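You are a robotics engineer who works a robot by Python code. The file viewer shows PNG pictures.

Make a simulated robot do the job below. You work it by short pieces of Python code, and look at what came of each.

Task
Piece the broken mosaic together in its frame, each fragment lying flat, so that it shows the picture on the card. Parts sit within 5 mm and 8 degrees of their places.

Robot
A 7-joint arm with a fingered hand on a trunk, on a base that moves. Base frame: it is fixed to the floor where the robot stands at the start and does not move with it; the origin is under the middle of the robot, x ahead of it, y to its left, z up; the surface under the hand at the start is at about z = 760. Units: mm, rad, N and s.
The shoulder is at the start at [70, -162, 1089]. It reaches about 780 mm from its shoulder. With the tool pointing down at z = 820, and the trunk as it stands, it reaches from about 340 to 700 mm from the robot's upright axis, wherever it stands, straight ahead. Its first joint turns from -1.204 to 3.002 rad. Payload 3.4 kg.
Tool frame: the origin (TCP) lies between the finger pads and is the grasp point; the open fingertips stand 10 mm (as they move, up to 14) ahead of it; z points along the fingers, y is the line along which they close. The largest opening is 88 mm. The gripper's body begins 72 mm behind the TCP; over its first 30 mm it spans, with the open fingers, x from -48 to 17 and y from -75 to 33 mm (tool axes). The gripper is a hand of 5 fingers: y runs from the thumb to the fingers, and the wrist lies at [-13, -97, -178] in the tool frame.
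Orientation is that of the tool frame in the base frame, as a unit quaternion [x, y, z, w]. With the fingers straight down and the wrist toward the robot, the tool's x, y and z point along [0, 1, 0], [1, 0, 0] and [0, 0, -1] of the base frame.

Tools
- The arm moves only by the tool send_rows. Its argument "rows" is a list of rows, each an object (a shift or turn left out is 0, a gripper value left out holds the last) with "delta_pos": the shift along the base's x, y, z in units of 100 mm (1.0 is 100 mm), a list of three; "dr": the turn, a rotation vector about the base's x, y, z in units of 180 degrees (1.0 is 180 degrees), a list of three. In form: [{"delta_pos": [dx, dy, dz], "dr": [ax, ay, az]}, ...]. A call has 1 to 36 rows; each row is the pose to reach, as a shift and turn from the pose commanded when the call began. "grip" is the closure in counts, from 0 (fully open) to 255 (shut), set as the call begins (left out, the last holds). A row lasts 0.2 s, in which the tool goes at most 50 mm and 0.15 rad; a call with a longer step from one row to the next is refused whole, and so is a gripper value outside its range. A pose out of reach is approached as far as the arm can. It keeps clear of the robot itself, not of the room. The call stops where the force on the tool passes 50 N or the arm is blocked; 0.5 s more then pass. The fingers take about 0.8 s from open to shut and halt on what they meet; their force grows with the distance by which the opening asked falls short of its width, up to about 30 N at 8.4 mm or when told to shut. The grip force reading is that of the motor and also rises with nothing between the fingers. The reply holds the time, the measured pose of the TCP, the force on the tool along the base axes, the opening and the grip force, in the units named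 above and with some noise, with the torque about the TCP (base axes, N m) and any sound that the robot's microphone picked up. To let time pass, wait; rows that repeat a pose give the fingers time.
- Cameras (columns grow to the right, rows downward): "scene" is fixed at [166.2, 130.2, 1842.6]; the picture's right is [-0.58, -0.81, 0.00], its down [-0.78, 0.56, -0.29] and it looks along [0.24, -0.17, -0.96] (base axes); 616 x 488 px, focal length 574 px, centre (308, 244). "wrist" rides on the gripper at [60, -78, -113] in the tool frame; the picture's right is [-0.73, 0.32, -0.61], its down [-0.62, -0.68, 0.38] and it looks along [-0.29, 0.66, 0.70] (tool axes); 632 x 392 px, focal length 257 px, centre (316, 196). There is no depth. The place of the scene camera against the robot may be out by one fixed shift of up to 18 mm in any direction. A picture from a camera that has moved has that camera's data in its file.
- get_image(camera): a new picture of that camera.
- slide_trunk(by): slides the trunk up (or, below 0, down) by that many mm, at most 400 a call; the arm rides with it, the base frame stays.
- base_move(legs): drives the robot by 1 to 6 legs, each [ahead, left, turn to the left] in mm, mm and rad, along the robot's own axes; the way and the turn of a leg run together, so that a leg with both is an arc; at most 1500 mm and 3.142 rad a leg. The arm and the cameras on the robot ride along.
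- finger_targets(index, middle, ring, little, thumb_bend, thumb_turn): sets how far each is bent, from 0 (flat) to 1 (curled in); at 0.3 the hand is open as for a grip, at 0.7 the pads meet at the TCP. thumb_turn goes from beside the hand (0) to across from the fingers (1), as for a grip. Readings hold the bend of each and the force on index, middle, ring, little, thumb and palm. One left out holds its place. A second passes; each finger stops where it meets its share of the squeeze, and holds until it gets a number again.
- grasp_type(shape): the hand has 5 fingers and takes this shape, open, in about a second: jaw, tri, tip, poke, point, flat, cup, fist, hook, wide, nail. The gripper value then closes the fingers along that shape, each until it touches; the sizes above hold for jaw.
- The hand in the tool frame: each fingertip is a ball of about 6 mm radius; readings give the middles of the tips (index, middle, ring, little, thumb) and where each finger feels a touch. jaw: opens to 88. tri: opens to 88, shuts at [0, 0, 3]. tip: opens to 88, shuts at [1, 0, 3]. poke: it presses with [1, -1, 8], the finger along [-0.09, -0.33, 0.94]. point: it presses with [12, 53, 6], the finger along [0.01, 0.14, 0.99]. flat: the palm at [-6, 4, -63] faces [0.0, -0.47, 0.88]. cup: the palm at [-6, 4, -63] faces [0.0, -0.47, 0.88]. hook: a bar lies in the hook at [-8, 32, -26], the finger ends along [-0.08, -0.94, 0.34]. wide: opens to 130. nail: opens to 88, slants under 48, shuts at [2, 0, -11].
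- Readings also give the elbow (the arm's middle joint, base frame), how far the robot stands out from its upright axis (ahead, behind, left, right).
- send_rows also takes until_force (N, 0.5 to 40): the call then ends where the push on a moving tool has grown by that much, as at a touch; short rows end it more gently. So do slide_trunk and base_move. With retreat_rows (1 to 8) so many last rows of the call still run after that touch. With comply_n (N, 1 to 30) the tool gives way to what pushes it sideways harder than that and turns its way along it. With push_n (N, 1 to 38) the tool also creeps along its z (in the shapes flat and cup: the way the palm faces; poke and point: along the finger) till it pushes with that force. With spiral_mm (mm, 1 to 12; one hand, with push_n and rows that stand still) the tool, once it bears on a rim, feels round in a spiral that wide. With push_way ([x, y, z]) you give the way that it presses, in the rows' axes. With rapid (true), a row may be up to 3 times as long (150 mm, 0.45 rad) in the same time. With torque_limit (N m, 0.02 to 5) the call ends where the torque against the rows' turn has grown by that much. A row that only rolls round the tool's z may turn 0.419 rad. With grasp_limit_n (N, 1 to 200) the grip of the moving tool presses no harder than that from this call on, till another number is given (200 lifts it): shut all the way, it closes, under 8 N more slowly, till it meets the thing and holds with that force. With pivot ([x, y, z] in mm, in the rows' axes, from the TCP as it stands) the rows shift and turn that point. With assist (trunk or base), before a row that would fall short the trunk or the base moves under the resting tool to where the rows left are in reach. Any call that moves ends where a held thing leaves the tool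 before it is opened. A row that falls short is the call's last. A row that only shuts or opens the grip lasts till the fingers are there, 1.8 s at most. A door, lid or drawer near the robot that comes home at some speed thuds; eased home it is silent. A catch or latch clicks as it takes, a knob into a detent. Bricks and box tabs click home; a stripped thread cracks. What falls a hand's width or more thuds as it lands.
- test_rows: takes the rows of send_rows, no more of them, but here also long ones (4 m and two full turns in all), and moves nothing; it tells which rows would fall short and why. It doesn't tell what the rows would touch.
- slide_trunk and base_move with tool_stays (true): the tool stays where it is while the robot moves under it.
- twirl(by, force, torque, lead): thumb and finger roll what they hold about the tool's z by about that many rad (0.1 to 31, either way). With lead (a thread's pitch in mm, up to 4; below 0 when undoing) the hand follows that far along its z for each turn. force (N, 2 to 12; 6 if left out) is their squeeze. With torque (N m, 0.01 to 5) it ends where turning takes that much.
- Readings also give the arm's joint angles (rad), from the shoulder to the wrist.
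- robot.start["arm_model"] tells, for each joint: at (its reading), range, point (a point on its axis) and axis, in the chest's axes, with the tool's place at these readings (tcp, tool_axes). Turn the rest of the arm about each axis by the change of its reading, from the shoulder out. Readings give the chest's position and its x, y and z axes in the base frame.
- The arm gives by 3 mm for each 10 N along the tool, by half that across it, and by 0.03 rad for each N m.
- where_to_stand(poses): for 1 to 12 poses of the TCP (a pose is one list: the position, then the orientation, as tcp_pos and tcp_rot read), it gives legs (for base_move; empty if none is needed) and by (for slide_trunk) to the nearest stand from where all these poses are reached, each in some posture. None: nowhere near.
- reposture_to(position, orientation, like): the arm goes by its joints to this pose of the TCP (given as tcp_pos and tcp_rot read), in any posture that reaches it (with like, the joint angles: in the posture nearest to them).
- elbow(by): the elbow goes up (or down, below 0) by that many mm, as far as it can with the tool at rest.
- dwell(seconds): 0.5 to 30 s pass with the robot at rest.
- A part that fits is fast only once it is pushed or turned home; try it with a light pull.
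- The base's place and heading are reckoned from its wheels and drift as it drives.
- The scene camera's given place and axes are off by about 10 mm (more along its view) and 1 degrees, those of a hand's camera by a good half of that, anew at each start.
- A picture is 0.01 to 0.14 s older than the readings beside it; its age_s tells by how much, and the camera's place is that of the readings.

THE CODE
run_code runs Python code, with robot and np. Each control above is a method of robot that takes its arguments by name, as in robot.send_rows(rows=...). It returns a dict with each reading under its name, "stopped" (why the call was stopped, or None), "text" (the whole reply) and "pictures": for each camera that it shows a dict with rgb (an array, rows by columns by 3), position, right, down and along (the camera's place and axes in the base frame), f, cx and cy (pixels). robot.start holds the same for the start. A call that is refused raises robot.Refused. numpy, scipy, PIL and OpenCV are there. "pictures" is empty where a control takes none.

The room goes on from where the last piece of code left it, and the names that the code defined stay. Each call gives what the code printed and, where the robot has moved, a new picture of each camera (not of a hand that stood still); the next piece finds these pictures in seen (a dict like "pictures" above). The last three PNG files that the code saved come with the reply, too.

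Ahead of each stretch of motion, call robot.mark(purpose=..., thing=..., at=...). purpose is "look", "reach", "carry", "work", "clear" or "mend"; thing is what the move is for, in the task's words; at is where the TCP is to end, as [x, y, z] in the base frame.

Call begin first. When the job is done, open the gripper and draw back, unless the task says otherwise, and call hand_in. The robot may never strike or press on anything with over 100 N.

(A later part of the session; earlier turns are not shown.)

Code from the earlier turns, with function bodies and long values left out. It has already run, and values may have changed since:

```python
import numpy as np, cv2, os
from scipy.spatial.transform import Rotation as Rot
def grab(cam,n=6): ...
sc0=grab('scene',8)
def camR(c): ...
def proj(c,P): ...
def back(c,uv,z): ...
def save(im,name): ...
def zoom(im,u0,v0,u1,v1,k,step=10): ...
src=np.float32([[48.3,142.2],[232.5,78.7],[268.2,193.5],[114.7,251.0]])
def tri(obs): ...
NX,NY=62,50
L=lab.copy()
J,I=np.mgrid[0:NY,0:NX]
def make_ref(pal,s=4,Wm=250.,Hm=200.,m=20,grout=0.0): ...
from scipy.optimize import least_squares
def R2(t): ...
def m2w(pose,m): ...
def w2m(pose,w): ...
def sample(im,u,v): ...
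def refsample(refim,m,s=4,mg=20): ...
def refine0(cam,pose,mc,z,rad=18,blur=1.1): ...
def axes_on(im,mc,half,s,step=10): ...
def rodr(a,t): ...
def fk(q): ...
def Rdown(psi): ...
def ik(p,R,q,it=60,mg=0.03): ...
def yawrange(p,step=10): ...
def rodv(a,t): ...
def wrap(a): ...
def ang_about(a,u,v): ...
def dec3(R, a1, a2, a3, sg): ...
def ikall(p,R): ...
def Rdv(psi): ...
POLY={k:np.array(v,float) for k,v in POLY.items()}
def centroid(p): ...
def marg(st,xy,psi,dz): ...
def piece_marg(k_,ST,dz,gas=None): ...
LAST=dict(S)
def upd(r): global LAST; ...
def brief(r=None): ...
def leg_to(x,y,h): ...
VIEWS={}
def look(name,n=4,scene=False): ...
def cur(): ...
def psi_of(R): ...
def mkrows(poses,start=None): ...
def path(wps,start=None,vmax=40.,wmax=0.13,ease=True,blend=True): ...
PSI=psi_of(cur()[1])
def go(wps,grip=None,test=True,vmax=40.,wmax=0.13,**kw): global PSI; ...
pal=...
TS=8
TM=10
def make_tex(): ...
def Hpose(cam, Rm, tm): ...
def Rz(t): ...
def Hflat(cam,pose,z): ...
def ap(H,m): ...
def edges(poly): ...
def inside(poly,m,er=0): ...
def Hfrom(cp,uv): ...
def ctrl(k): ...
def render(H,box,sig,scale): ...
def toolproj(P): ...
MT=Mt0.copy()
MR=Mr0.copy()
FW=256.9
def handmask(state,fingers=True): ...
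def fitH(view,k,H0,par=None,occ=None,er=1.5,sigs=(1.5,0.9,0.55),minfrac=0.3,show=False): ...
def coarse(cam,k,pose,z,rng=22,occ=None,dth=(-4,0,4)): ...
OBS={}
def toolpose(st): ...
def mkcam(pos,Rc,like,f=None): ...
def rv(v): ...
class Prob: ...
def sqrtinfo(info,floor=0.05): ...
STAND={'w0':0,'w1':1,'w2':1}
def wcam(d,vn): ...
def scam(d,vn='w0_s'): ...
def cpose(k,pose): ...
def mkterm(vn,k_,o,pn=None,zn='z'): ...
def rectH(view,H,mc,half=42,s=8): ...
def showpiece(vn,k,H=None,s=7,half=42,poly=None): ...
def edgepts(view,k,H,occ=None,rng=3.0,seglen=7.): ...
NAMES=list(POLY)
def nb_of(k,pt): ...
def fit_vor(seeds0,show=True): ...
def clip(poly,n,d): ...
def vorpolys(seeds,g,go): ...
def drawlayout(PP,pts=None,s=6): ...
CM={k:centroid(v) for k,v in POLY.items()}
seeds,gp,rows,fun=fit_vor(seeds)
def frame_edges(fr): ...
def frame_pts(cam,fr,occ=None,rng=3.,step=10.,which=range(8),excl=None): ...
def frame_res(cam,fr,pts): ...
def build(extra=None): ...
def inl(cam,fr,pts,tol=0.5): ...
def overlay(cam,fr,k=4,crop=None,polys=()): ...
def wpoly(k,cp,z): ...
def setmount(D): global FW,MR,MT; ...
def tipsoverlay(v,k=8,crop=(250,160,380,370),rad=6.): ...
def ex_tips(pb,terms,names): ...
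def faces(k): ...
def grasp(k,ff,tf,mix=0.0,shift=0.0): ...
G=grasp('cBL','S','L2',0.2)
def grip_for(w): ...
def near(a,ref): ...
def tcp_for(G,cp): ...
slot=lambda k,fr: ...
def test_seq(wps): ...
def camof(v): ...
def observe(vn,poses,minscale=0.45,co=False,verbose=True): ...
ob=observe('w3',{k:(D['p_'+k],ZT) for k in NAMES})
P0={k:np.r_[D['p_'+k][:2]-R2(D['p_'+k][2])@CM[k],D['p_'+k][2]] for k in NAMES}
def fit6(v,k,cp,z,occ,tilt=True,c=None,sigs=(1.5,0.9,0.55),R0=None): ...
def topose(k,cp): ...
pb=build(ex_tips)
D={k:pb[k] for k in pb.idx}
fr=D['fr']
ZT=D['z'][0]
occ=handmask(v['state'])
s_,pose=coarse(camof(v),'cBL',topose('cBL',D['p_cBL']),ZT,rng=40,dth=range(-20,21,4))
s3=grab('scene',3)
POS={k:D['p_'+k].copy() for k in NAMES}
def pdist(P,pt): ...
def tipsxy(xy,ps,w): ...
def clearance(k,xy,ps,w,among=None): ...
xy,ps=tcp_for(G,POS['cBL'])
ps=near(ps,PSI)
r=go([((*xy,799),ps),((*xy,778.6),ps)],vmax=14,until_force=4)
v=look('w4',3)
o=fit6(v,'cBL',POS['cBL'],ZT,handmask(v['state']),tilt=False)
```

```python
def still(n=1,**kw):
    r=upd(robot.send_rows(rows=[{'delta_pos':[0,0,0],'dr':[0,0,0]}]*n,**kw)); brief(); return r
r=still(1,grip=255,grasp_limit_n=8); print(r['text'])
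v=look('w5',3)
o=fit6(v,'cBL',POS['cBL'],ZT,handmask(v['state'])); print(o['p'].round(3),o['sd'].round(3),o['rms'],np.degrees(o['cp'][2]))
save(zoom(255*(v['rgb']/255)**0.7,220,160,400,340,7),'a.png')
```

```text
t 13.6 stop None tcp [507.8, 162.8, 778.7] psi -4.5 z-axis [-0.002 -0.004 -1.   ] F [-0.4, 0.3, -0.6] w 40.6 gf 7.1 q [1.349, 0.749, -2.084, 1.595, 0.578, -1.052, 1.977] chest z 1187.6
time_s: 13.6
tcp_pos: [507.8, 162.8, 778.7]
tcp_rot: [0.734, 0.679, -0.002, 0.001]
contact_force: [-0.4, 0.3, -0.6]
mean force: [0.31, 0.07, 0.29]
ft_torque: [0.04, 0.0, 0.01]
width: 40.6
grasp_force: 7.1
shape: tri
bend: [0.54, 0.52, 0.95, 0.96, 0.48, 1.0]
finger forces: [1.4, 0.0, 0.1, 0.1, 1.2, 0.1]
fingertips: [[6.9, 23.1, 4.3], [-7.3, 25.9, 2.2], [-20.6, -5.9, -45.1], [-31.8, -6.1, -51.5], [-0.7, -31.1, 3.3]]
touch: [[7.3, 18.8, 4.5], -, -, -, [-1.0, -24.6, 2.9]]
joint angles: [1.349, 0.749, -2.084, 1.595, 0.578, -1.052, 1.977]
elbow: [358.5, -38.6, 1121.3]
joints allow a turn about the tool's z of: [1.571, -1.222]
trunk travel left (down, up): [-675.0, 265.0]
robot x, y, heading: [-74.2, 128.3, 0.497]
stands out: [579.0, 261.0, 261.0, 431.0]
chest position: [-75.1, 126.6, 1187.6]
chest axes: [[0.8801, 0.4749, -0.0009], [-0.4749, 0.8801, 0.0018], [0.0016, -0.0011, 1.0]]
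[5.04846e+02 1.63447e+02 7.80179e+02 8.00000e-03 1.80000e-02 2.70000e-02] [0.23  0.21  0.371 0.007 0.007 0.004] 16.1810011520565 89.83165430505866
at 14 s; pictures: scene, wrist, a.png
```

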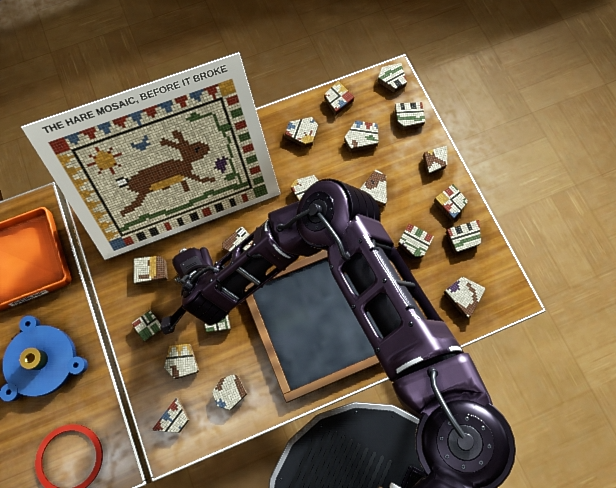

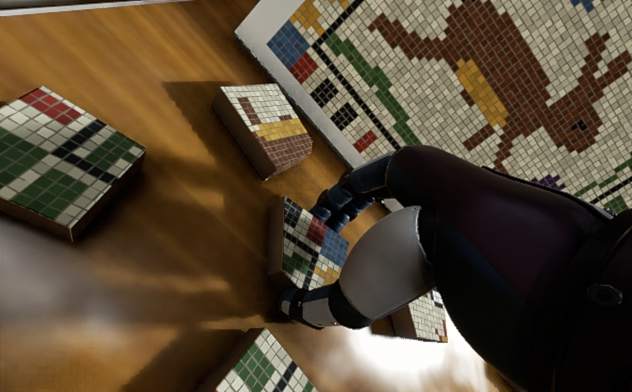

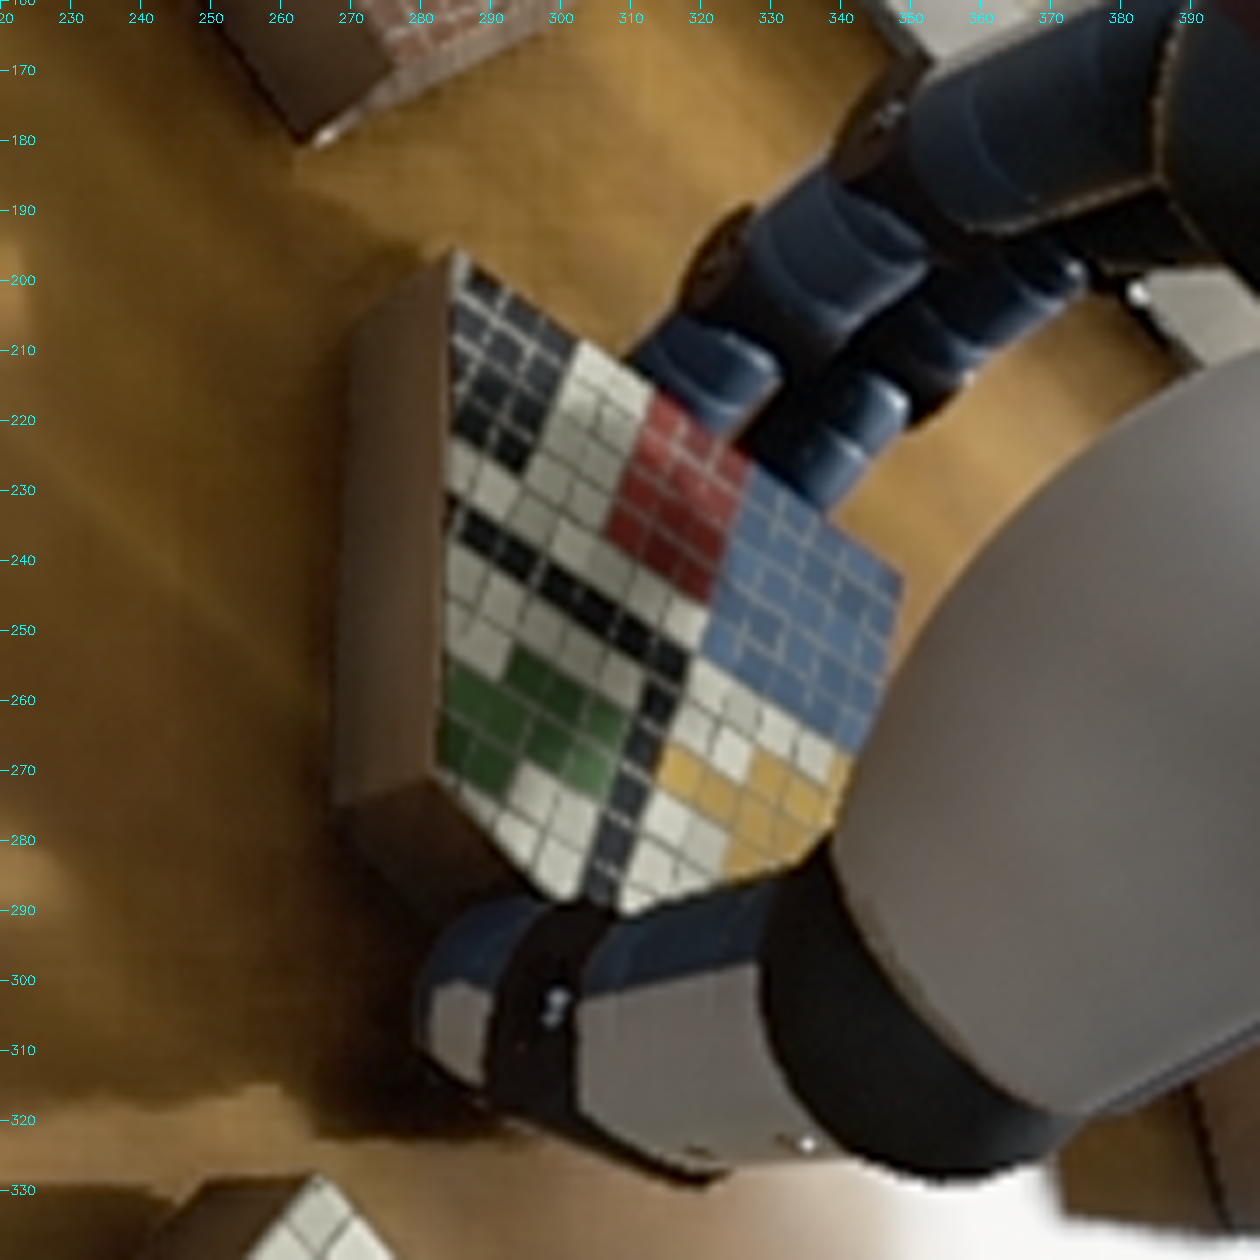

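```python
def fingers(r=None):
    r=r or LAST; print('  ff',r['finger forces'],'tips',[r['fingertips'][i] for i in (0,1,4)],'touch',r.get('touch'))
r=still(2,grip=255,grasp_limit_n=18); fingers()
v=look('w5',3)
o=fit6(v,'cBL',POS['cBL'],ZT,handmask(v['state'])); print(o['p'].round(3),o['sd'].round(3),o['rms'],np.degrees(o['cp'][2]))
save(zoom(255*(v['rgb']/255)**0.7,220,160,400,340,7),'a.png')
```

```text
t 14.5 stop None tcp [507.7, 162.8, 778.4] psi -4.5 z-axis [-0.002 -0.004 -1.   ] F [0.1, -0.5, -0.1] w 36.0 gf 18.1 q [1.349, 0.749, -2.084, 1.593, 0.578, -1.051, 1.977] chest z 1187.6
  ff [8.9, 8.7, 0.1, 0.0, 17.2, 0.0] tips [[8.1, 23.3, 3.1], [-7.8, 24.1, 3.0], [-0.5, -27.7, 2.2]] touch [[7.5, 20.2, 3.2], [-8.6, 20.6, 3.2], None, None, [-2.3, -24.2, 1.9]]
[ 5.06445e+02  1.62680e+02  7.79762e+02  6.00000e-03 -4.00000e-03
  3.70000e-02] [0.264 0.246 0.418 0.007 0.008 0.005] 16.95686149252727 90.42203367041128
at 15 s; pictures: scene, wrist, a.png
```

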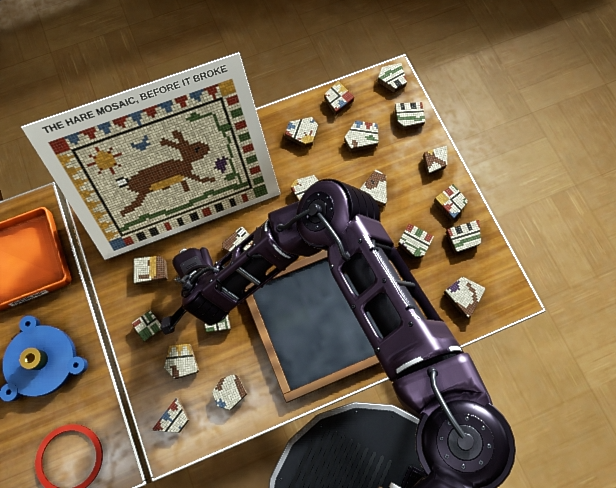

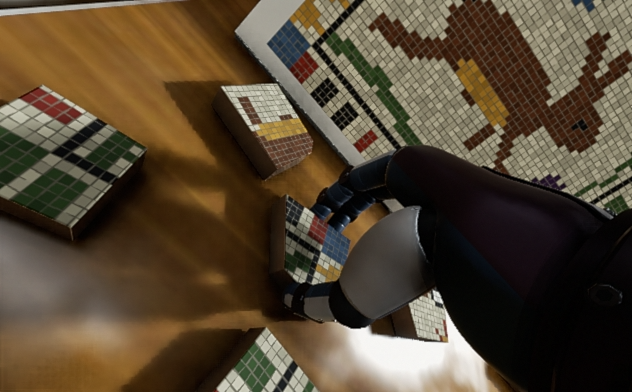

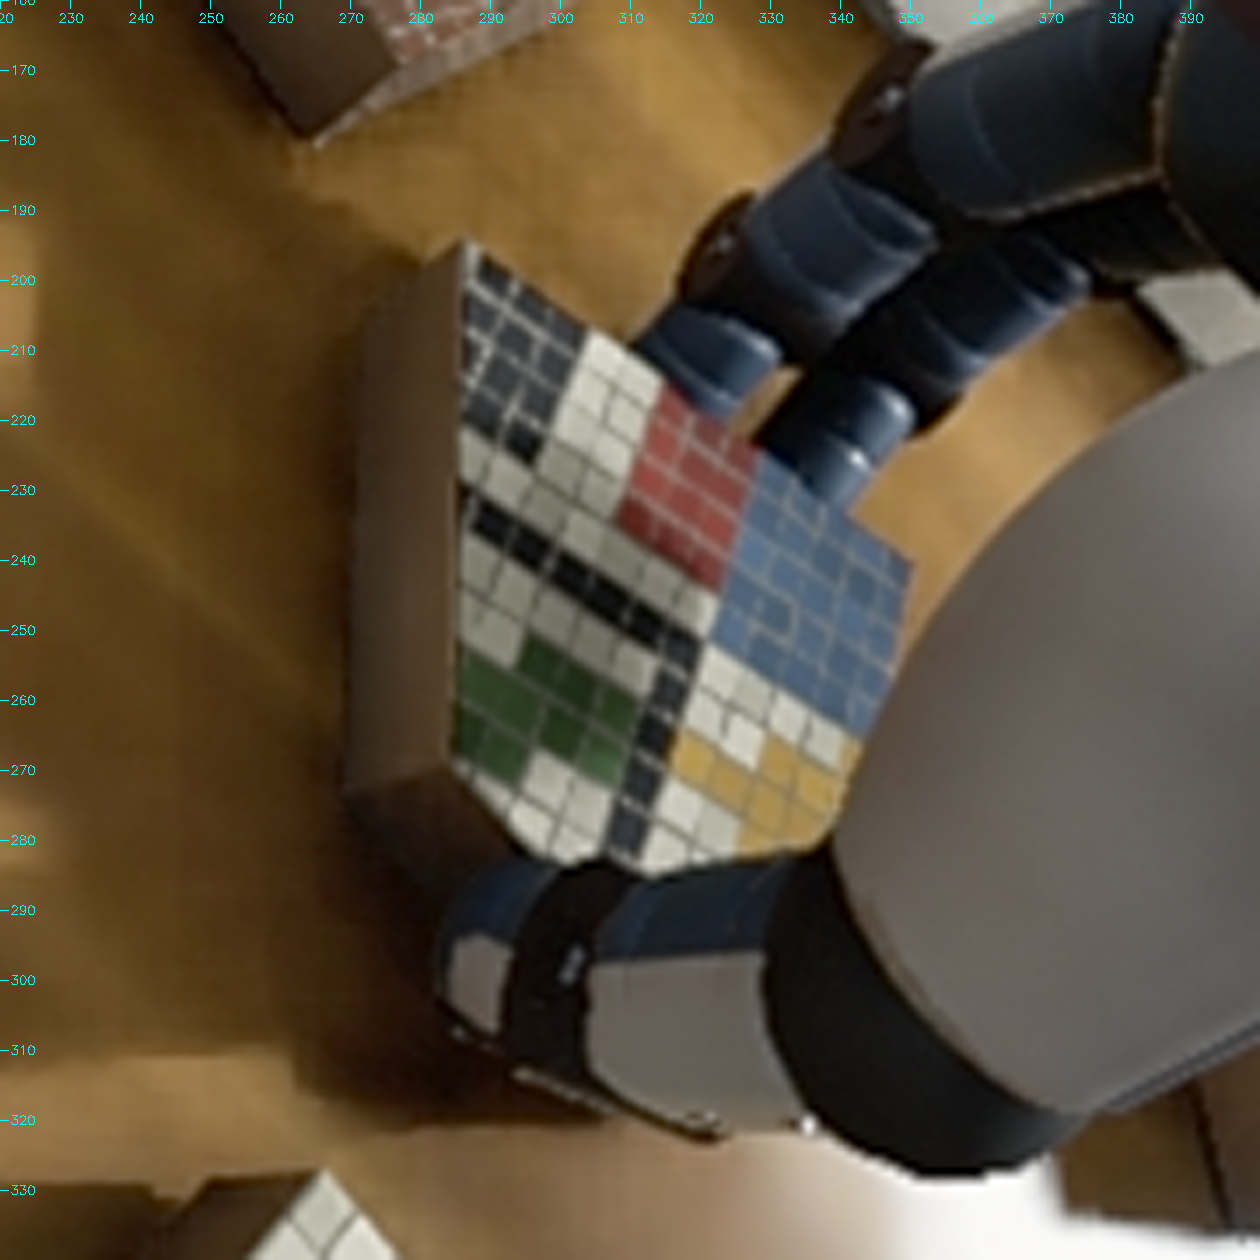

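```python
def inhand(o,st):
    p,R=toolpose(st); return R.T@(o['P']-p),R.T@o['R']
def tcp_from_piece(ih,cp):
    """TCP x,y,psi (tool upright) that puts the held fragment's centroid at cp"""
    t,Rr=ih; R0=Rdown(0)@Rr; a=np.arctan2(R0[1,0]-R0[0,1],R0[0,0]+R0[1,1]); ps=cp[2]-a
    return cp[:2]-(Rdown(ps)@t)[:2],ps
IH=inhand(o,v['state']); print(IH[0])
def slot(k,fr,off=(0,0),dth=0): return np.r_[m2w(fr[:3],CM[k]+off),fr[2]+dth]
xy2,ps2=tcp_from_piece(IH,slot('cBL',fr,(3,3))); ps2=near(ps2,np.radians(90))
p,R=cur()
robot.mark(purpose='carry',thing='blue corner fragment',at=[float(xy2[0]),float(xy2[1]),788])
r=go([((p[0],p[1],825),PSI),((*xy2,825),ps2),((*xy2,803),ps2)],wmax=0.14); fingers(); print(xy2,np.degrees(ps2))
v=look('w6',4); STAND['w6']=1
save(overlay(camof(v),fr,3),'a.png')
```

```text
[-0.22286782 -1.24310075 -1.35956663]
t 20.0 stop None tcp [256.9, 96.6, 805.4] psi 163.3 z-axis [-0.004  0.002 -1.   ] F [-0.3, -0.1, -0.8] w 35.7 gf 18.5 q [1.4, 1.044, -2.147, 1.979, 1.953, -0.915, -1.754] chest z 1188.1
  ff [8.6, 8.5, 0.1, 0.0, 16.7, 0.0] tips [[6.9, 23.2, 3.5], [-7.8, 24.1, 3.0], [-0.5, -27.7, 2.2]] touch [[8.5, 19.7, 2.9], [-7.9, 21.0, 2.8], None, None, [-1.4, -23.0, 2.3]]
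[255.81058498  98.08380582] 163.19814062095517
at 20 s; pictures: scene, wrist, a.png
```

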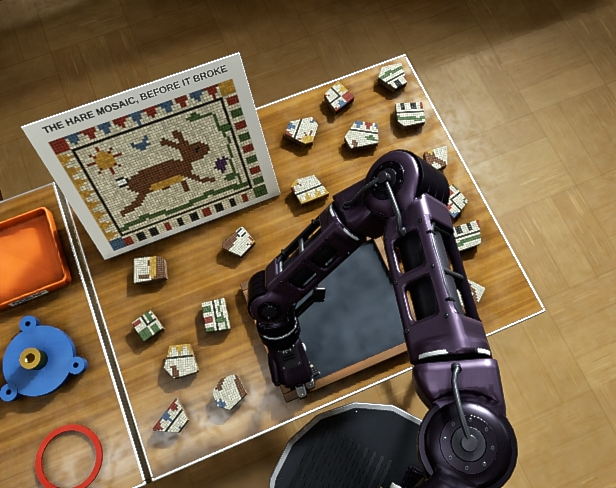

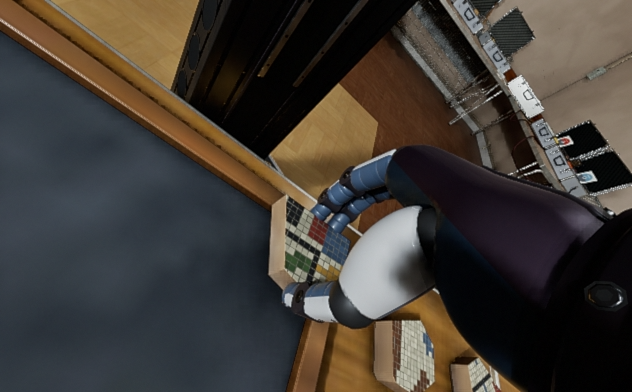

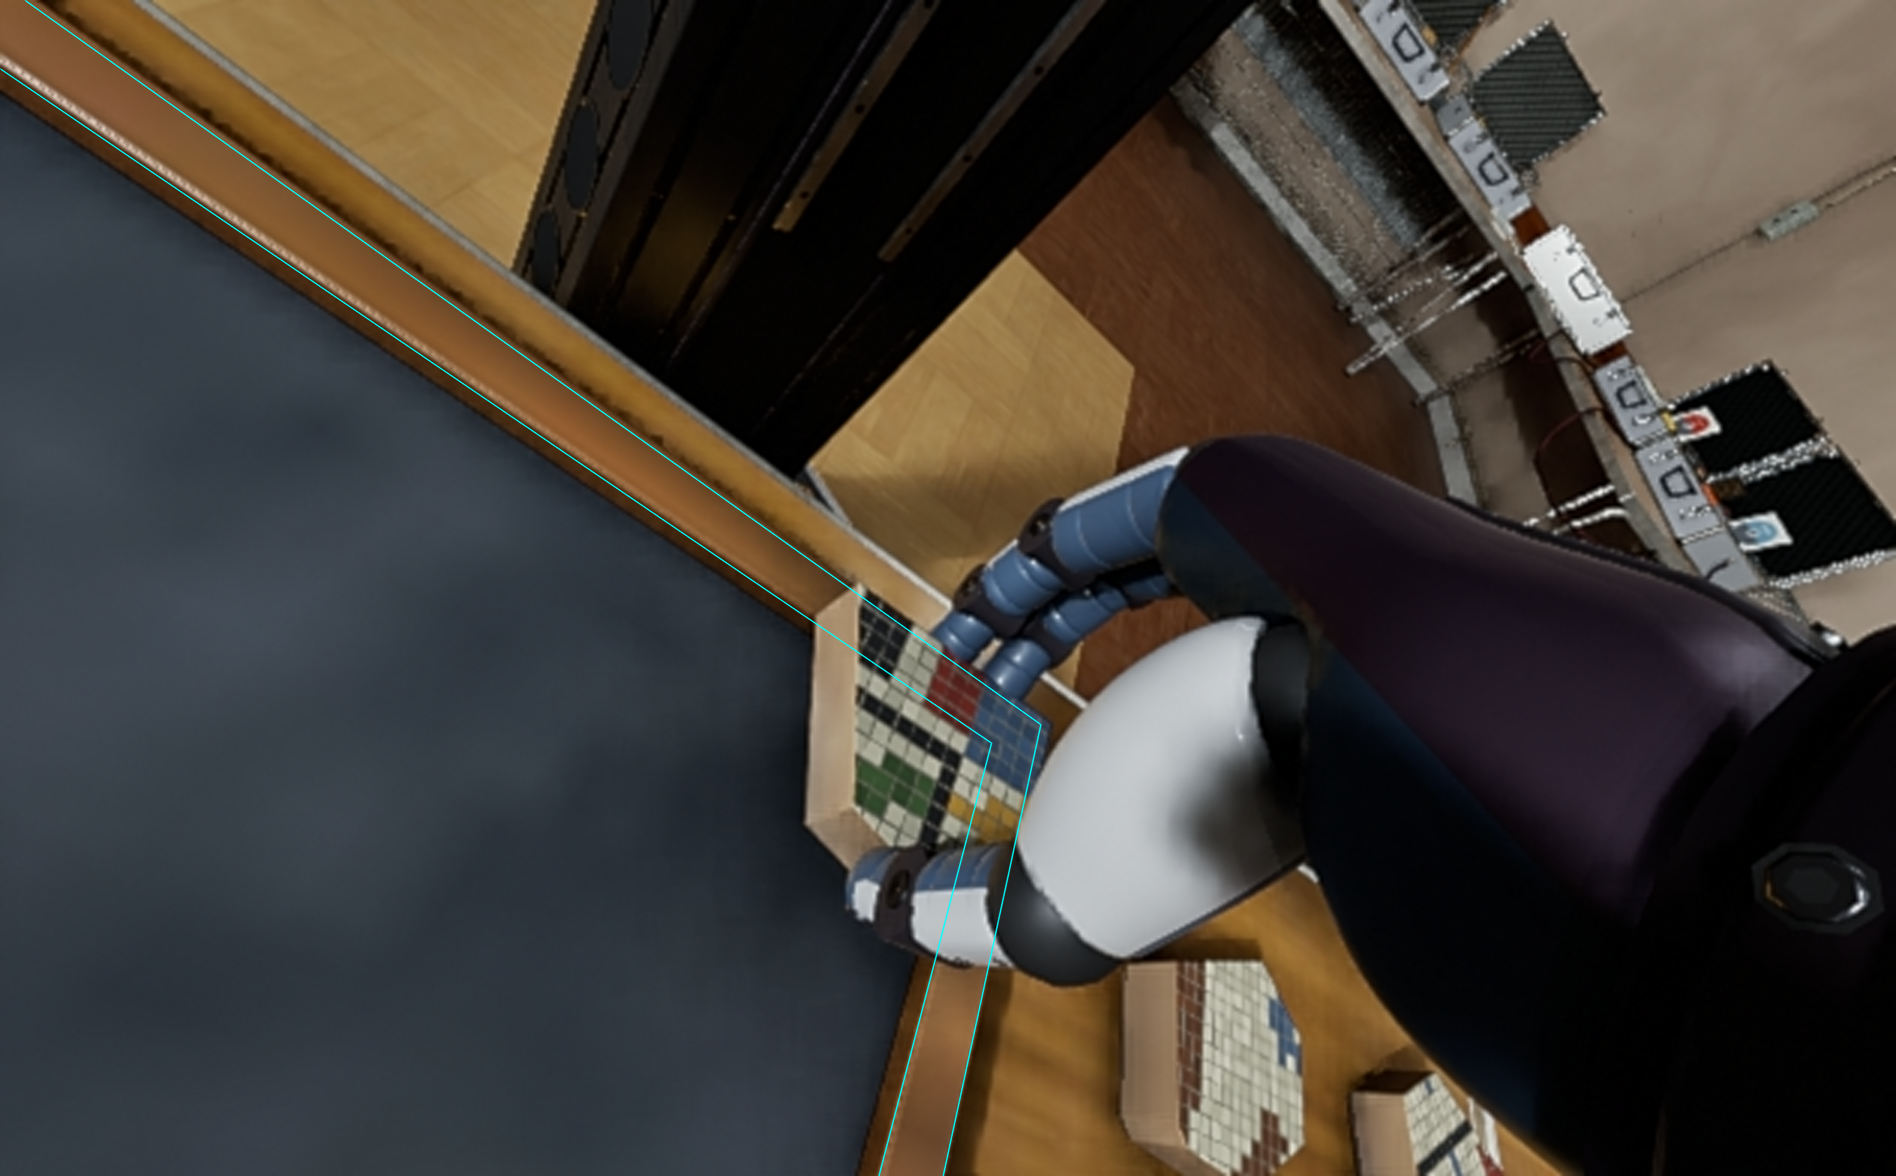

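```python
save(zoom(255*(v['rgb']/255)**0.7,150,110,370,392,5),'a.png')
save(zoom(255*(v['rgb']/255)**0.7,0,0,100,100,10),'b.png')
# profile across the south and west rims, on the plane of the rim's top
c=camof(v)
for nm,pts in (('S',lambda t,s:np.stack([s+0*t,-t+0*s],-1)),('W',lambda t,s:np.stack([-t+0*s,s+0*t],-1))):
    t_=np.arange(95,119,.5) if nm=='S' else np.arange(118,142,.5); s_=np.linspace(-50,0,60) if nm=='S' else np.linspace(-40,-20,40)
    m=pts(t_[None,:],s_[:,None]); uv=(proj(c,np.concatenate([m2w(fr[:3],m),np.full(m.shape[:2]+(1,),fr[6])],-1))-.5).astype(np.float32)
    pr=cv2.remap(v['rgb'],uv[...,0],uv[...,1],cv2.INTER_CUBIC).mean(0)
    print(nm,' '.join('%.1f:%d/%d'%(a,b[0],b[2]) for a,b in zip(t_,pr)))
print(w2m(fr[:3],c['position'][:2]),c['position'][2]-fr[6])
```

```text
S 95.0:37/51 95.5:36/50 96.0:36/49 96.5:37/48 97.0:36/41 97.5:32/25 98.0:40/18 98.5:55/19 99.0:62/17 99.5:64/15 100.0:66/15 100.5:66/14 101.0:66/11 101.5:73/14 102.0:99/32 102.5:132/57 103.0:150/67 103.5:153/65 104.0:145/54 104.5:140/47 105.0:141/47 105.5:143/49 106.0:145/50 106.5:145/50 107.0:143/48 107.5:140/47 108.0:138/46 108.5:136/45 109.0:133/44 109.5:131/44 110.0:129/43 110.5:126/42 111.0:124/42 111.5:121/41 112.0:119/40 112.5:116/40 113.0:114/39 113.5:111/38 114.0:108/37 114.5:106/37 115.0:104/37 115.5:103/39 116.0:98/36 116.5:84/24 117.0:74/14 117.5:76/15 118.0:83/18 118.5:93/23
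W 118.0:33/46 118.5:32/44 119.0:30/42 119.5:29/41 120.0:28/39 120.5:29/35 121.0:28/22 121.5:36/14 122.0:61/21 122.5:74/22 123.0:74/17 123.5:75/16 124.0:77/17 124.5:78/17 125.0:80/16 125.5:93/25 126.0:121/48 126.5:135/60 127.0:138/62 127.5:135/59 128.0:126/52 128.5:123/50 129.0:123/50 129.5:124/51 130.0:124/51 130.5:124/51 131.0:125/52 131.5:125/52 132.0:125/52 132.5:125/52 133.0:126/52 133.5:126/53 134.0:126/53 134.5:127/53 135.0:128/54 135.5:128/54 136.0:128/54 136.5:128/54 137.0:128/54 137.5:128/54 138.0:128/54 138.5:128/54 139.0:129/57 139.5:128/60 140.0:111/49 140.5:80/25 141.0:55/7 141.5:47/3
[-28.80574559  -3.17525049] 143.2336840342848
at 20 s; pictures: a.png, b.png
```

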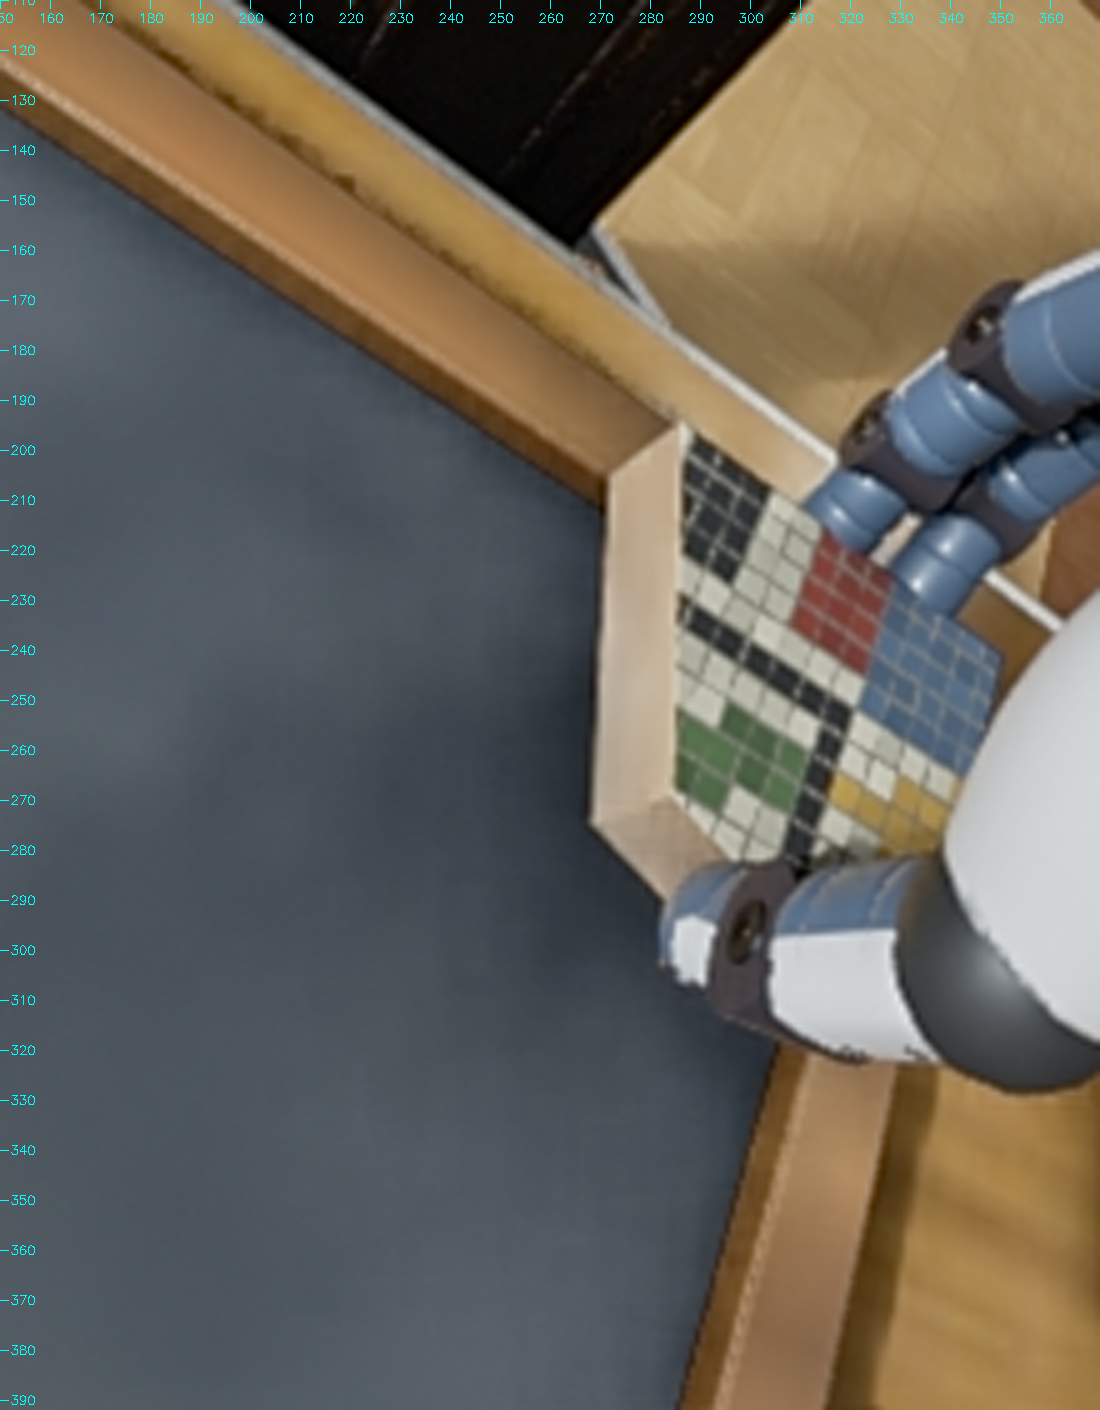

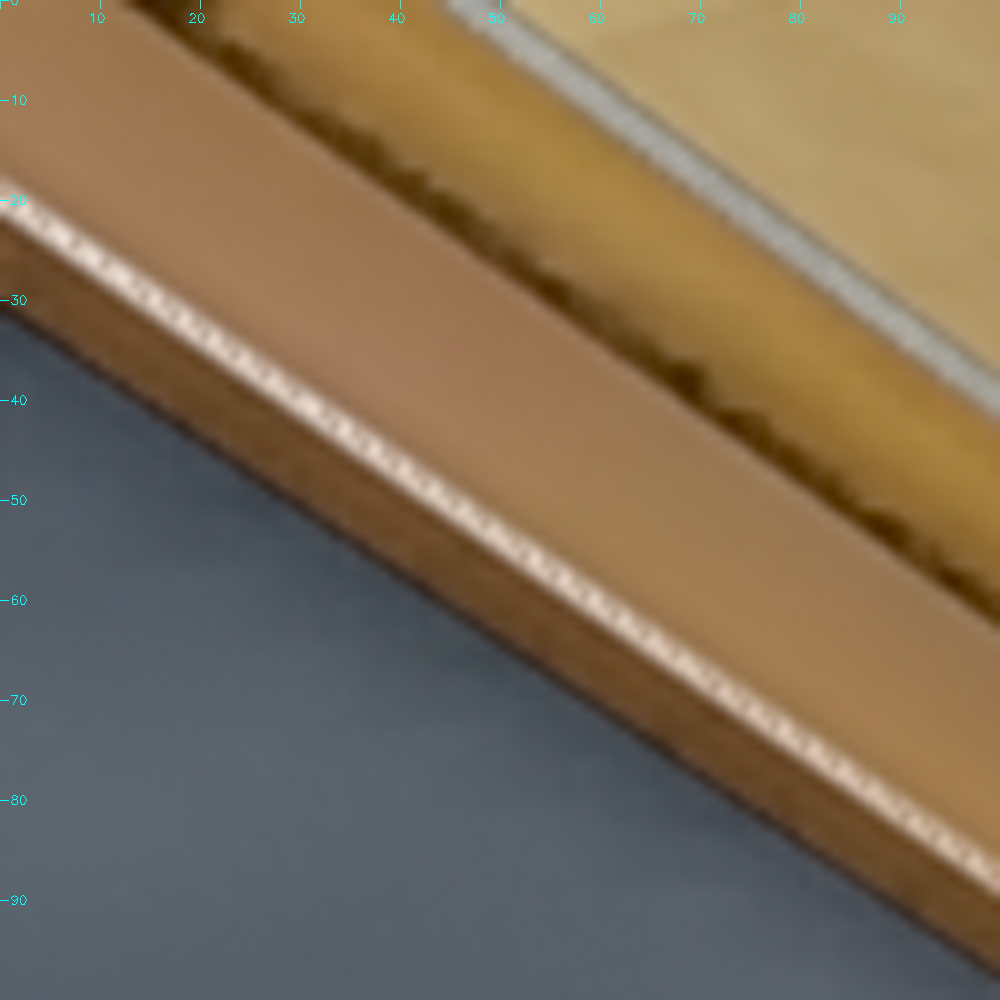

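```python
POLY['card']=np.array([[-125,-100],[125,-100],[125,100],[-125,100.]]); CM['card']=np.zeros(2)
_ctrl=ctrl
def ctrl(k): return CM[k]+(18 if k!='card' else 70)*np.array([[-1,-1],[1,-1],[1,1],[-1,1.]])
cs=scam(D)
# card plane from the scene homography (scale unknown) and its lower edge on the table
Kc=np.array([[cs['f'],0,cs['cx']],[0,cs['f'],cs['cy']],[0,0,1]])
Hs=cv2.getPerspectiveTransform(np.float32([[-125,100],[125,100],[125,-100],[-125,-100]]),src).astype(float)
Hs=fitH(sc0,'card',Hs,sigs=(0.8,0.55))['H']
B=camR(cs).T@np.linalg.inv(Kc)@Hs
def cardP(m,lam): return cs['position']+lam*(np.c_[m,np.ones(len(m))]@B.T)
c2=wcam(D,'w2')
lam=least_squares(lambda l:(proj(c2,cardP(np.array([[-125,-100.],[-125,100]]),l[0]))-[[267.7,107.3],[424,0]]).ravel()[:2],[1100.]).x[0]
print(lam,np.linalg.norm(B[:,0])*lam,np.linalg.norm(B[:,1])*lam,cardP(POLY['card'],lam).round())
CARDH={}
for vn in ('w0','w2','w3','w4'):
    c=wcam(D,vn) if 'v_'+vn in D else camof(VIEWS[vn]); K=np.array([[c['f'],0,c['cx']],[0,c['f'],c['cy']],[0,0,1]])
    H=K@camR(c)@(lam*B+np.outer(cs['position']-c['position'],[0,0,1])); H/=H[2,2]
    o=fitH(VIEWS[vn],'card',H,occ=handmask(VIEWS[vn]['state']),sigs=(3,2,1.2,0.8,0.55),minfrac=0.05)
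    print(vn,o['rms'],o['frac'],o['scale']); CARDH[vn]=o['H']
o3=fitH(VIEWS['w3'],'cBL',Hflat(camof(VIEWS['w3']),topose('cBL',POS['cBL']),ZT),occ=handmask(VIEWS['w3']['state']))
save(np.vstack([np.hstack([rectH(VIEWS['w3'],o3['H'],CM['cBL'],32,12),rectH(VIEWS['w3'],CARDH['w3'],CM['cBL'],32,12)*1.3]),np.hstack([rectH(VIEWS['w2'],OBS['w2','L2']['H'],CM['L2'],32,12),rectH(VIEWS['w3'],CARDH['w3'],CM['L2'],32,12)*1.3])]),'a.png')
```

```text
1024.4788730773028 1.2556848897893218 1.2551199720570774 [[643. 261. 776.]
 [575. -45. 776.]
 [697. -72. 994.]
 [765. 234. 994.]]
w0 10.85928636915937 0.6572074184991396 0.9235652229115728
w2 12.72588581771039 0.5087220622350663 0.9845260572602633
w3 10.784435030141683 0.39427351099834074 1.768796288673521
w4 10.025643905884104 0.33778176818264 1.7900111113725834
at 20 s; pictures: a.png
```

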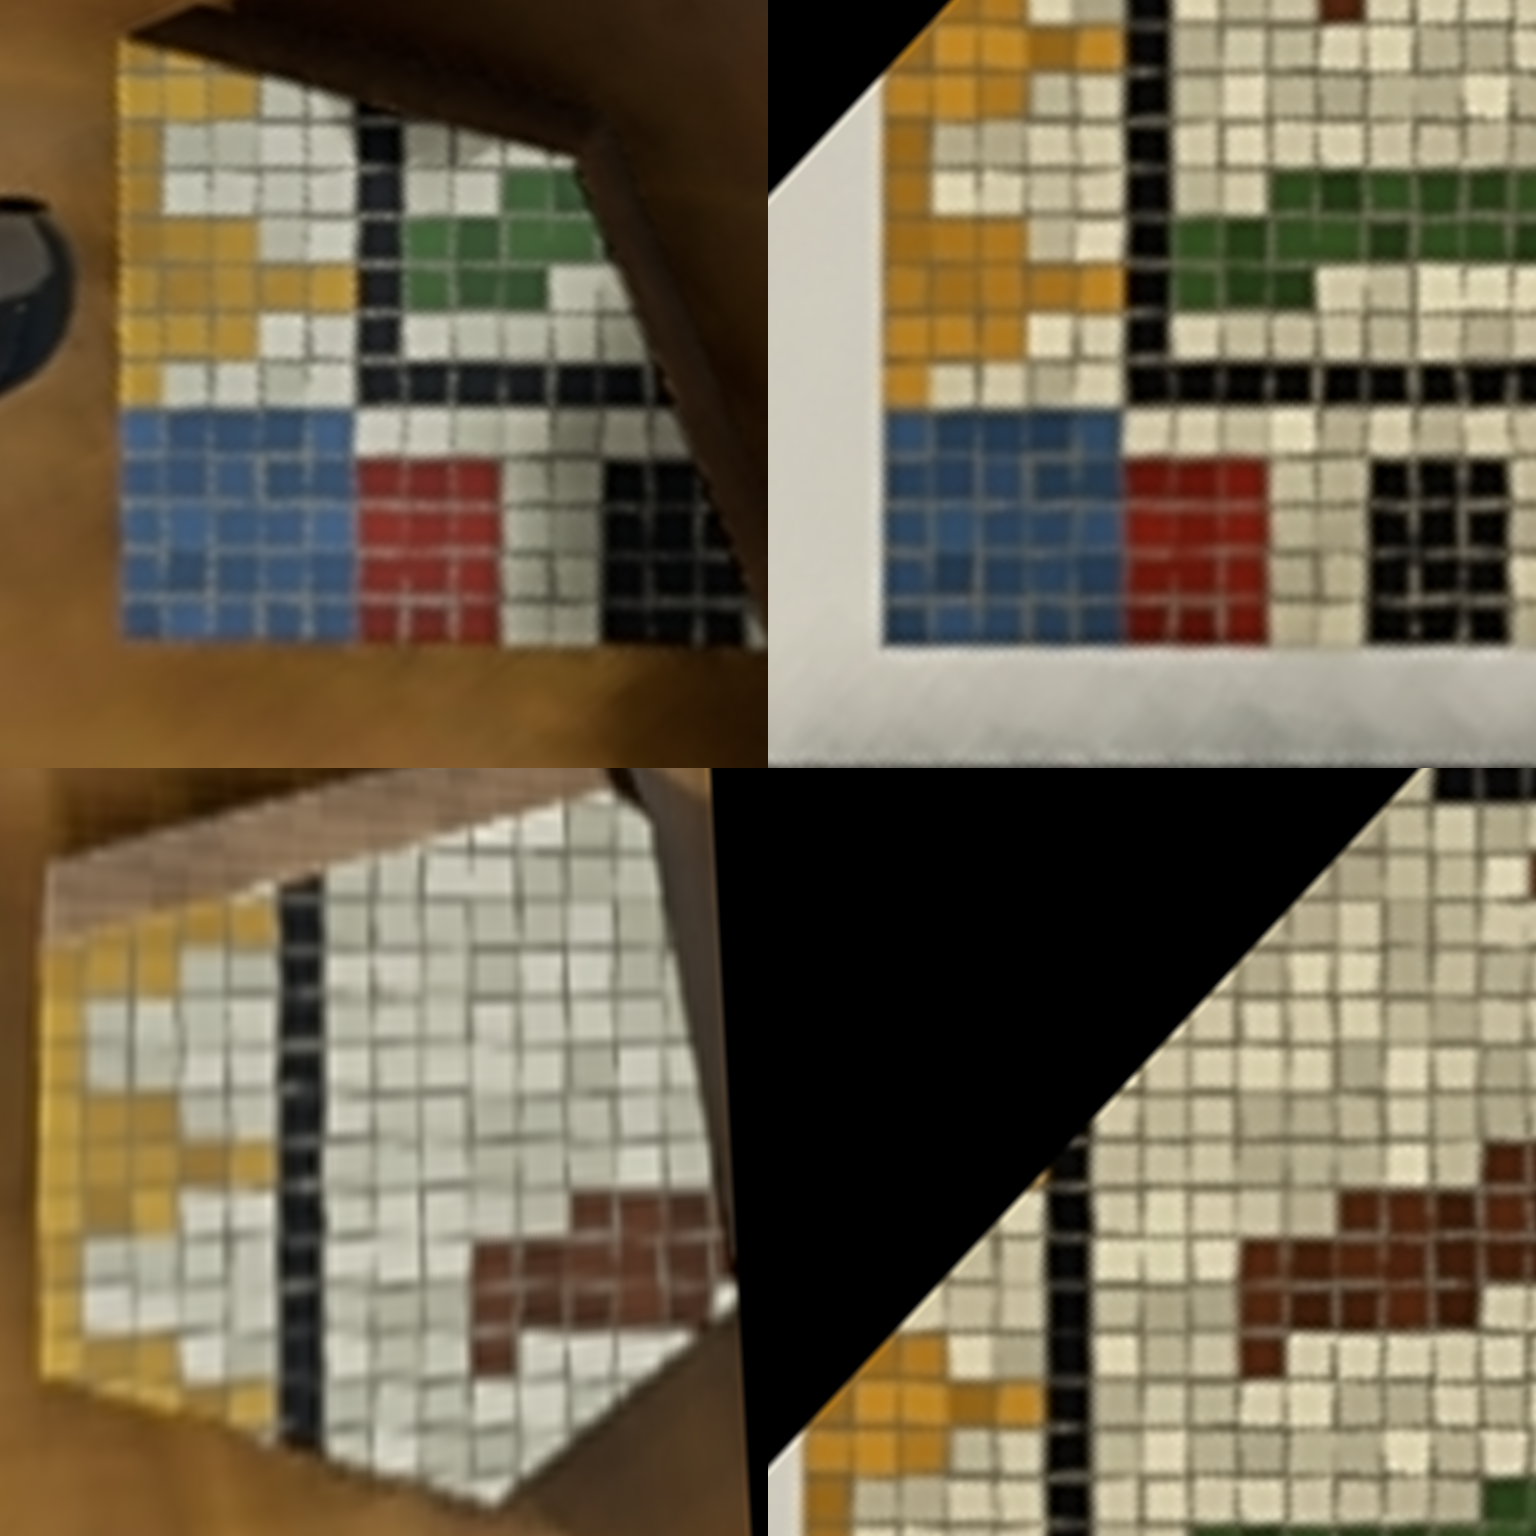

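```python
num=np.zeros((NY,NX));den=np.zeros((NY,NX))
tc=np.stack([-125+(I+.5)*250/NX,100-(J+.5)*4],-1).reshape(-1,2)
for vn,H in list(CARDH.items())+[('w0_s',Hs)]:
    vv=VIEWS[vn]; occ=handmask(vv['state']) if not vn.endswith('_s') else np.zeros(vv['rgb'].shape[:2],bool)
    vals=[];ok=np.ones(len(tc),bool)
    for dx in(-.7,0,.7):
        for dy in(-.7,0,.7):
            uv=ap(H,tc+[dx,dy])-.5; ok&=(uv>2).all(1)&(uv[:,0]<occ.shape[1]-3)&(uv[:,1]<occ.shape[0]-3)
            uv=np.clip(uv,0,[occ.shape[1]-1,occ.shape[0]-1]); ok&=~occ[uv[:,1].astype(int),uv[:,0].astype(int)]
            vals.append(sample(vv['rgb'],uv[:,0],uv[:,1]).mean(1))
    val=np.mean(vals,0).reshape(NY,NX); ok=ok.reshape(NY,NX)&(L==0)
    sh=cv2.GaussianBlur(val*ok,(0,0),4)/np.maximum(cv2.GaussianBlur(ok*1.,(0,0),4),1e-6)
    wgt={'w0':1,'w2':1,'w3':4,'w4':4,'w0_s':.3}[vn]*ok
    num+=wgt*(val/np.maximum(sh,1)-1); den+=wgt
TB=1+np.clip(num/(den+0.25),-.12,.12)*0.75; print(TB[L==0].std())
def make_tex():
    im=make_ref(pal,TS,m=TM); H_,W_=im.shape[:2]; u=(np.arange(W_)+.5)/TS-TM; v=(np.arange(H_)+.5)/TS-TM
    i=np.floor(u/250*NX).astype(int).clip(0,NX-1); j=np.floor(v/4).astype(int).clip(0,NY-1)
    im=pal[L[j][:,i]]*TB[j][:,i][...,None]
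    du=np.abs((u/(250/NX)+.5)%1-.5)*250/NX; dv=np.abs((v/4+.5)%1-.5)*4
    g=1-(1-0.66*np.exp(-du**2/(2*.3**2)))[None,:]*(1-0.66*np.exp(-dv**2/(2*.3**2)))[:,None]
    return (im*(1-g[...,None])+np.array([115,108,98.])*g[...,None]).astype(np.float32)
TEX=make_tex(); TEXP={sg:cv2.GaussianBlur(TEX,(0,0),sg*TS) for sg in(0.1,0.2,0.35)}
def fitH(view,k,H0,par=None,occ=None,er=0.8,sigs=(1.5,0.9,0.55),minfrac=0.3,show=False):
    img=view['rgb'].astype(np.float32); cp=ctrl(k); poly=POLY[k]
    if par is None: p=ap(H0,cp).ravel(); fH=lambda p:Hfrom(cp,p.reshape(4,2)); eps=np.full(8,0.01)
    else: p,fH,eps=par; p=np.array(p,float)
    H=fH(p); uv=ap(H,poly)
    if (np.c_[poly,np.ones(len(poly))]@H0.T)[:,2].min()<=0: return None
    u0,v0=np.maximum(np.floor(uv.min(0)).astype(int)-8,0);u1,v1=np.minimum(np.ceil(uv.max(0)).astype(int)+8,img.shape[1::-1])
    if u1-u0<12 or v1-v0<12: return None
    box=(u0,v0,u1,v1); area=cv2.contourArea(uv.astype(np.float32)); scale=np.sqrt(area/cv2.contourArea(poly.astype(np.float32)))
    V,U=np.mgrid[v0:v1,u0:u1]; px=np.stack([U+.5,V+.5],-1).reshape(-1,2)
    free=np.ones(U.shape,bool) if occ is None else ~occ[v0:v1,u0:u1]
    gb=lambda a,s:cv2.GaussianBlur(a.astype(np.float32),(0,0),s)
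    for sg in sigs:
        ex=np.sqrt(max(sg**2-0.55**2,0)); I_=img[v0:v1,u0:u1]
        if ex>0: I_=gb(I_,ex)
        wt=np.ones(U.shape); shade=np.ones(U.shape,np.float32)
        for it in range(10):
            H=fH(p); m=ap(np.linalg.inv(H),px)
            mk=inside(poly,m,er+(0.4+ex)/scale).reshape(U.shape)&free
            if mk.sum()<minfrac*area*0.6 or mk.sum()<60: return None
            Rr=render(H,box,sg,scale); lap=Rr-gb(Rr,1.0); mm=m[mk.ravel()]; w=wt[mk]; base=ap(H,mm)
            D_=np.stack([(ap(fH(p+eps[i]*np.eye(len(p))[i]),mm)-base)/eps[i] for i in range(len(p))],-1)
            full=np.zeros_like(Rr)
            for c in range(3):
                A=np.c_[Rr[mk],np.ones(mk.sum())*100,lap[mk][:,c]]*shade[mk][:,None]
                reg=np.diag([1,1,1,0,1.])*300; pr=np.zeros(5); pr[c]=1
                co=np.linalg.solve((A*w[:,None]).T@A+reg,(A*w[:,None]).T@I_[mk][:,c]+reg@pr)
                full[...,c]=Rr@co[:3]+100*co[3]+lap[...,c]*co[4]
            ss=max(3.0*scale,2.5)*(1+ex); wm=mk*np.maximum(wt,.2)
            shade=np.clip((gb(wm*(I_*full).sum(-1),ss)+20)/(gb(wm*(full*full).sum(-1),ss)+20),0.3,2.)
            shade/=np.median(shade[mk]) if it<0 else 1
            res=I_[mk]-full[mk]*shade[mk][:,None]
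            gx=(np.gradient(full,axis=1)*shade[...,None])[mk];gy=(np.gradient(full,axis=0)*shade[...,None])[mk]
            Jm=-(gx[:,:,None]*D_[:,0,None,:]+gy[:,:,None]*D_[:,1,None,:])
            rm=np.zeros(U.shape,np.float32); rm[mk]=(res**2).mean(1); rs=gb(rm,1.5)/np.maximum(gb(mk,1.5),1e-3)
            s2=max(np.median(rs[mk]),25); wt=1/(1+(rs/(4*s2))**2); w=wt[mk]
            Jw=(Jm*np.sqrt(w)[:,None,None]).reshape(-1,len(p)); rw=(res*np.sqrt(w)[:,None]).ravel()
            N=Jw.T@Jw; dp=np.linalg.solve(N+1e-3*np.diag(np.diag(N))*(10 if ex>0 else 0.1),Jw.T@rw)
            mv=np.abs(D_@dp).max()
            if mv>2: dp*=2/mv
            p=p+0.8*dp
            if mv<0.02 and it>1: break
    H=fH(p); rms=np.sqrt((rw**2).sum()/(3*w.sum()))
    return dict(H=H,p=p,uv=ap(H,cp),info=N/(rms**2*12),rms=rms,frac=mk.sum()/area,scale=scale,con=float(I_[mk].std(0).mean()))
POLY.update(vorpolys(seeds,0.45,0.45))
for (vn,k_),o in list(OBS.items()):
    o2=fitH(VIEWS[vn],k_,o['H'],occ=None if vn.endswith('_s') else handmask(VIEWS[vn]['state']),sigs=(0.8,0.55))
    if o2: OBS[vn,k_]=o2
    else: del OBS[vn,k_]
print([(k,round(o['rms'],1)) for k,o in OBS.items() if not k[0].endswith('_s')])
for vn in('w4','w6'):
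    ob=observe(vn,{k:(POS[k],ZT) for k in NAMES if k!='cBL'},co=6)
    for k_,o in ob.items(): OBS[vn,k_]=o; print(vn,k_,round(o['rms'],1),round(o['con'],1),round(o['frac'],2),round(o['scale'],2))
for vn in('w5','w6'):
    vv=VIEWS[vn]; p,R=toolpose(vv['state']); P=p+R@IH[0]; R_=R@IH[1]
    o=fit6(vv,'cBL',P,P[2],handmask(vv['state']),R0=R_); ih=inhand(o,vv['state']); print(vn,ih[0].round(2),Rot.from_matrix(Rdown(0)@ih[1]).as_rotvec().round(3),ih[1][:,2].round(3),o['sd'].round(3),o['rms'])
```

```text
0.05682295133135318
[(('w0', 'cBL'), np.float32(9.5)), (('w0', 'tail'), np.float32(8.3)), (('w0', 'L1'), np.float32(8.8)), (('w0', 'T1'), np.float32(10.9)), (('w0', 'cTL'), np.float32(8.9)), (('w0', 'T3'), np.float32(10.5)), (('w1', 'belly'), np.float32(9.5)), (('w1', 'cBL'), np.float32(11.3)), (('w1', 'cBR'), np.float32(7.1)), (('w1', 'R1'), np.float32(10.3)), (('w1', 'L2'), np.float32(8.8)), (('w1', 'bird'), np.float32(6.8)), (('w1', 'T2'), np.float32(8.5)), (('w2', 'belly'), np.float32(8.7)), (('w2', 'cBL'), np.float32(9.9)), (('w2', 'tail'), np.float32(7.8)), (('w2', 'cBR'), np.float32(8.3)), (('w2', 'R1'), np.float32(11.3)), (('w2', 'L2'), np.float32(9.9)), (('w2', 'L1'), np.float32(8.8)), (('w2', 'T1'), np.float32(9.4)), (('w0', 'head'), np.float32(7.1)), (('w0', 'haunch'), np.float32(6.3)), (('w3', 'belly'), np.float32(8.6))]
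w4 belly 8.5 45.4 0.9 1.26
w4 cBR 6.3 44.3 0.71 3.19
w6 bird 7.6 44.8 0.92 1.06
w5 [-0.4  -1.14 -1.14] [ 1.000e-03 -9.000e-03  1.655e+00] [-0.007 -0.005 -1.   ] [0.114 0.099 0.178 0.004 0.004 0.003] 9.858208
w6 [-0.72 -1.04 -0.84] [1.000e-03 1.000e-03 1.645e+00] [ 0.     0.001 -1.   ] [0.086 0.111 0.164 0.003 0.003 0.002] 9.358717
at 20 s; pictures: none, as the robot has not moved
```

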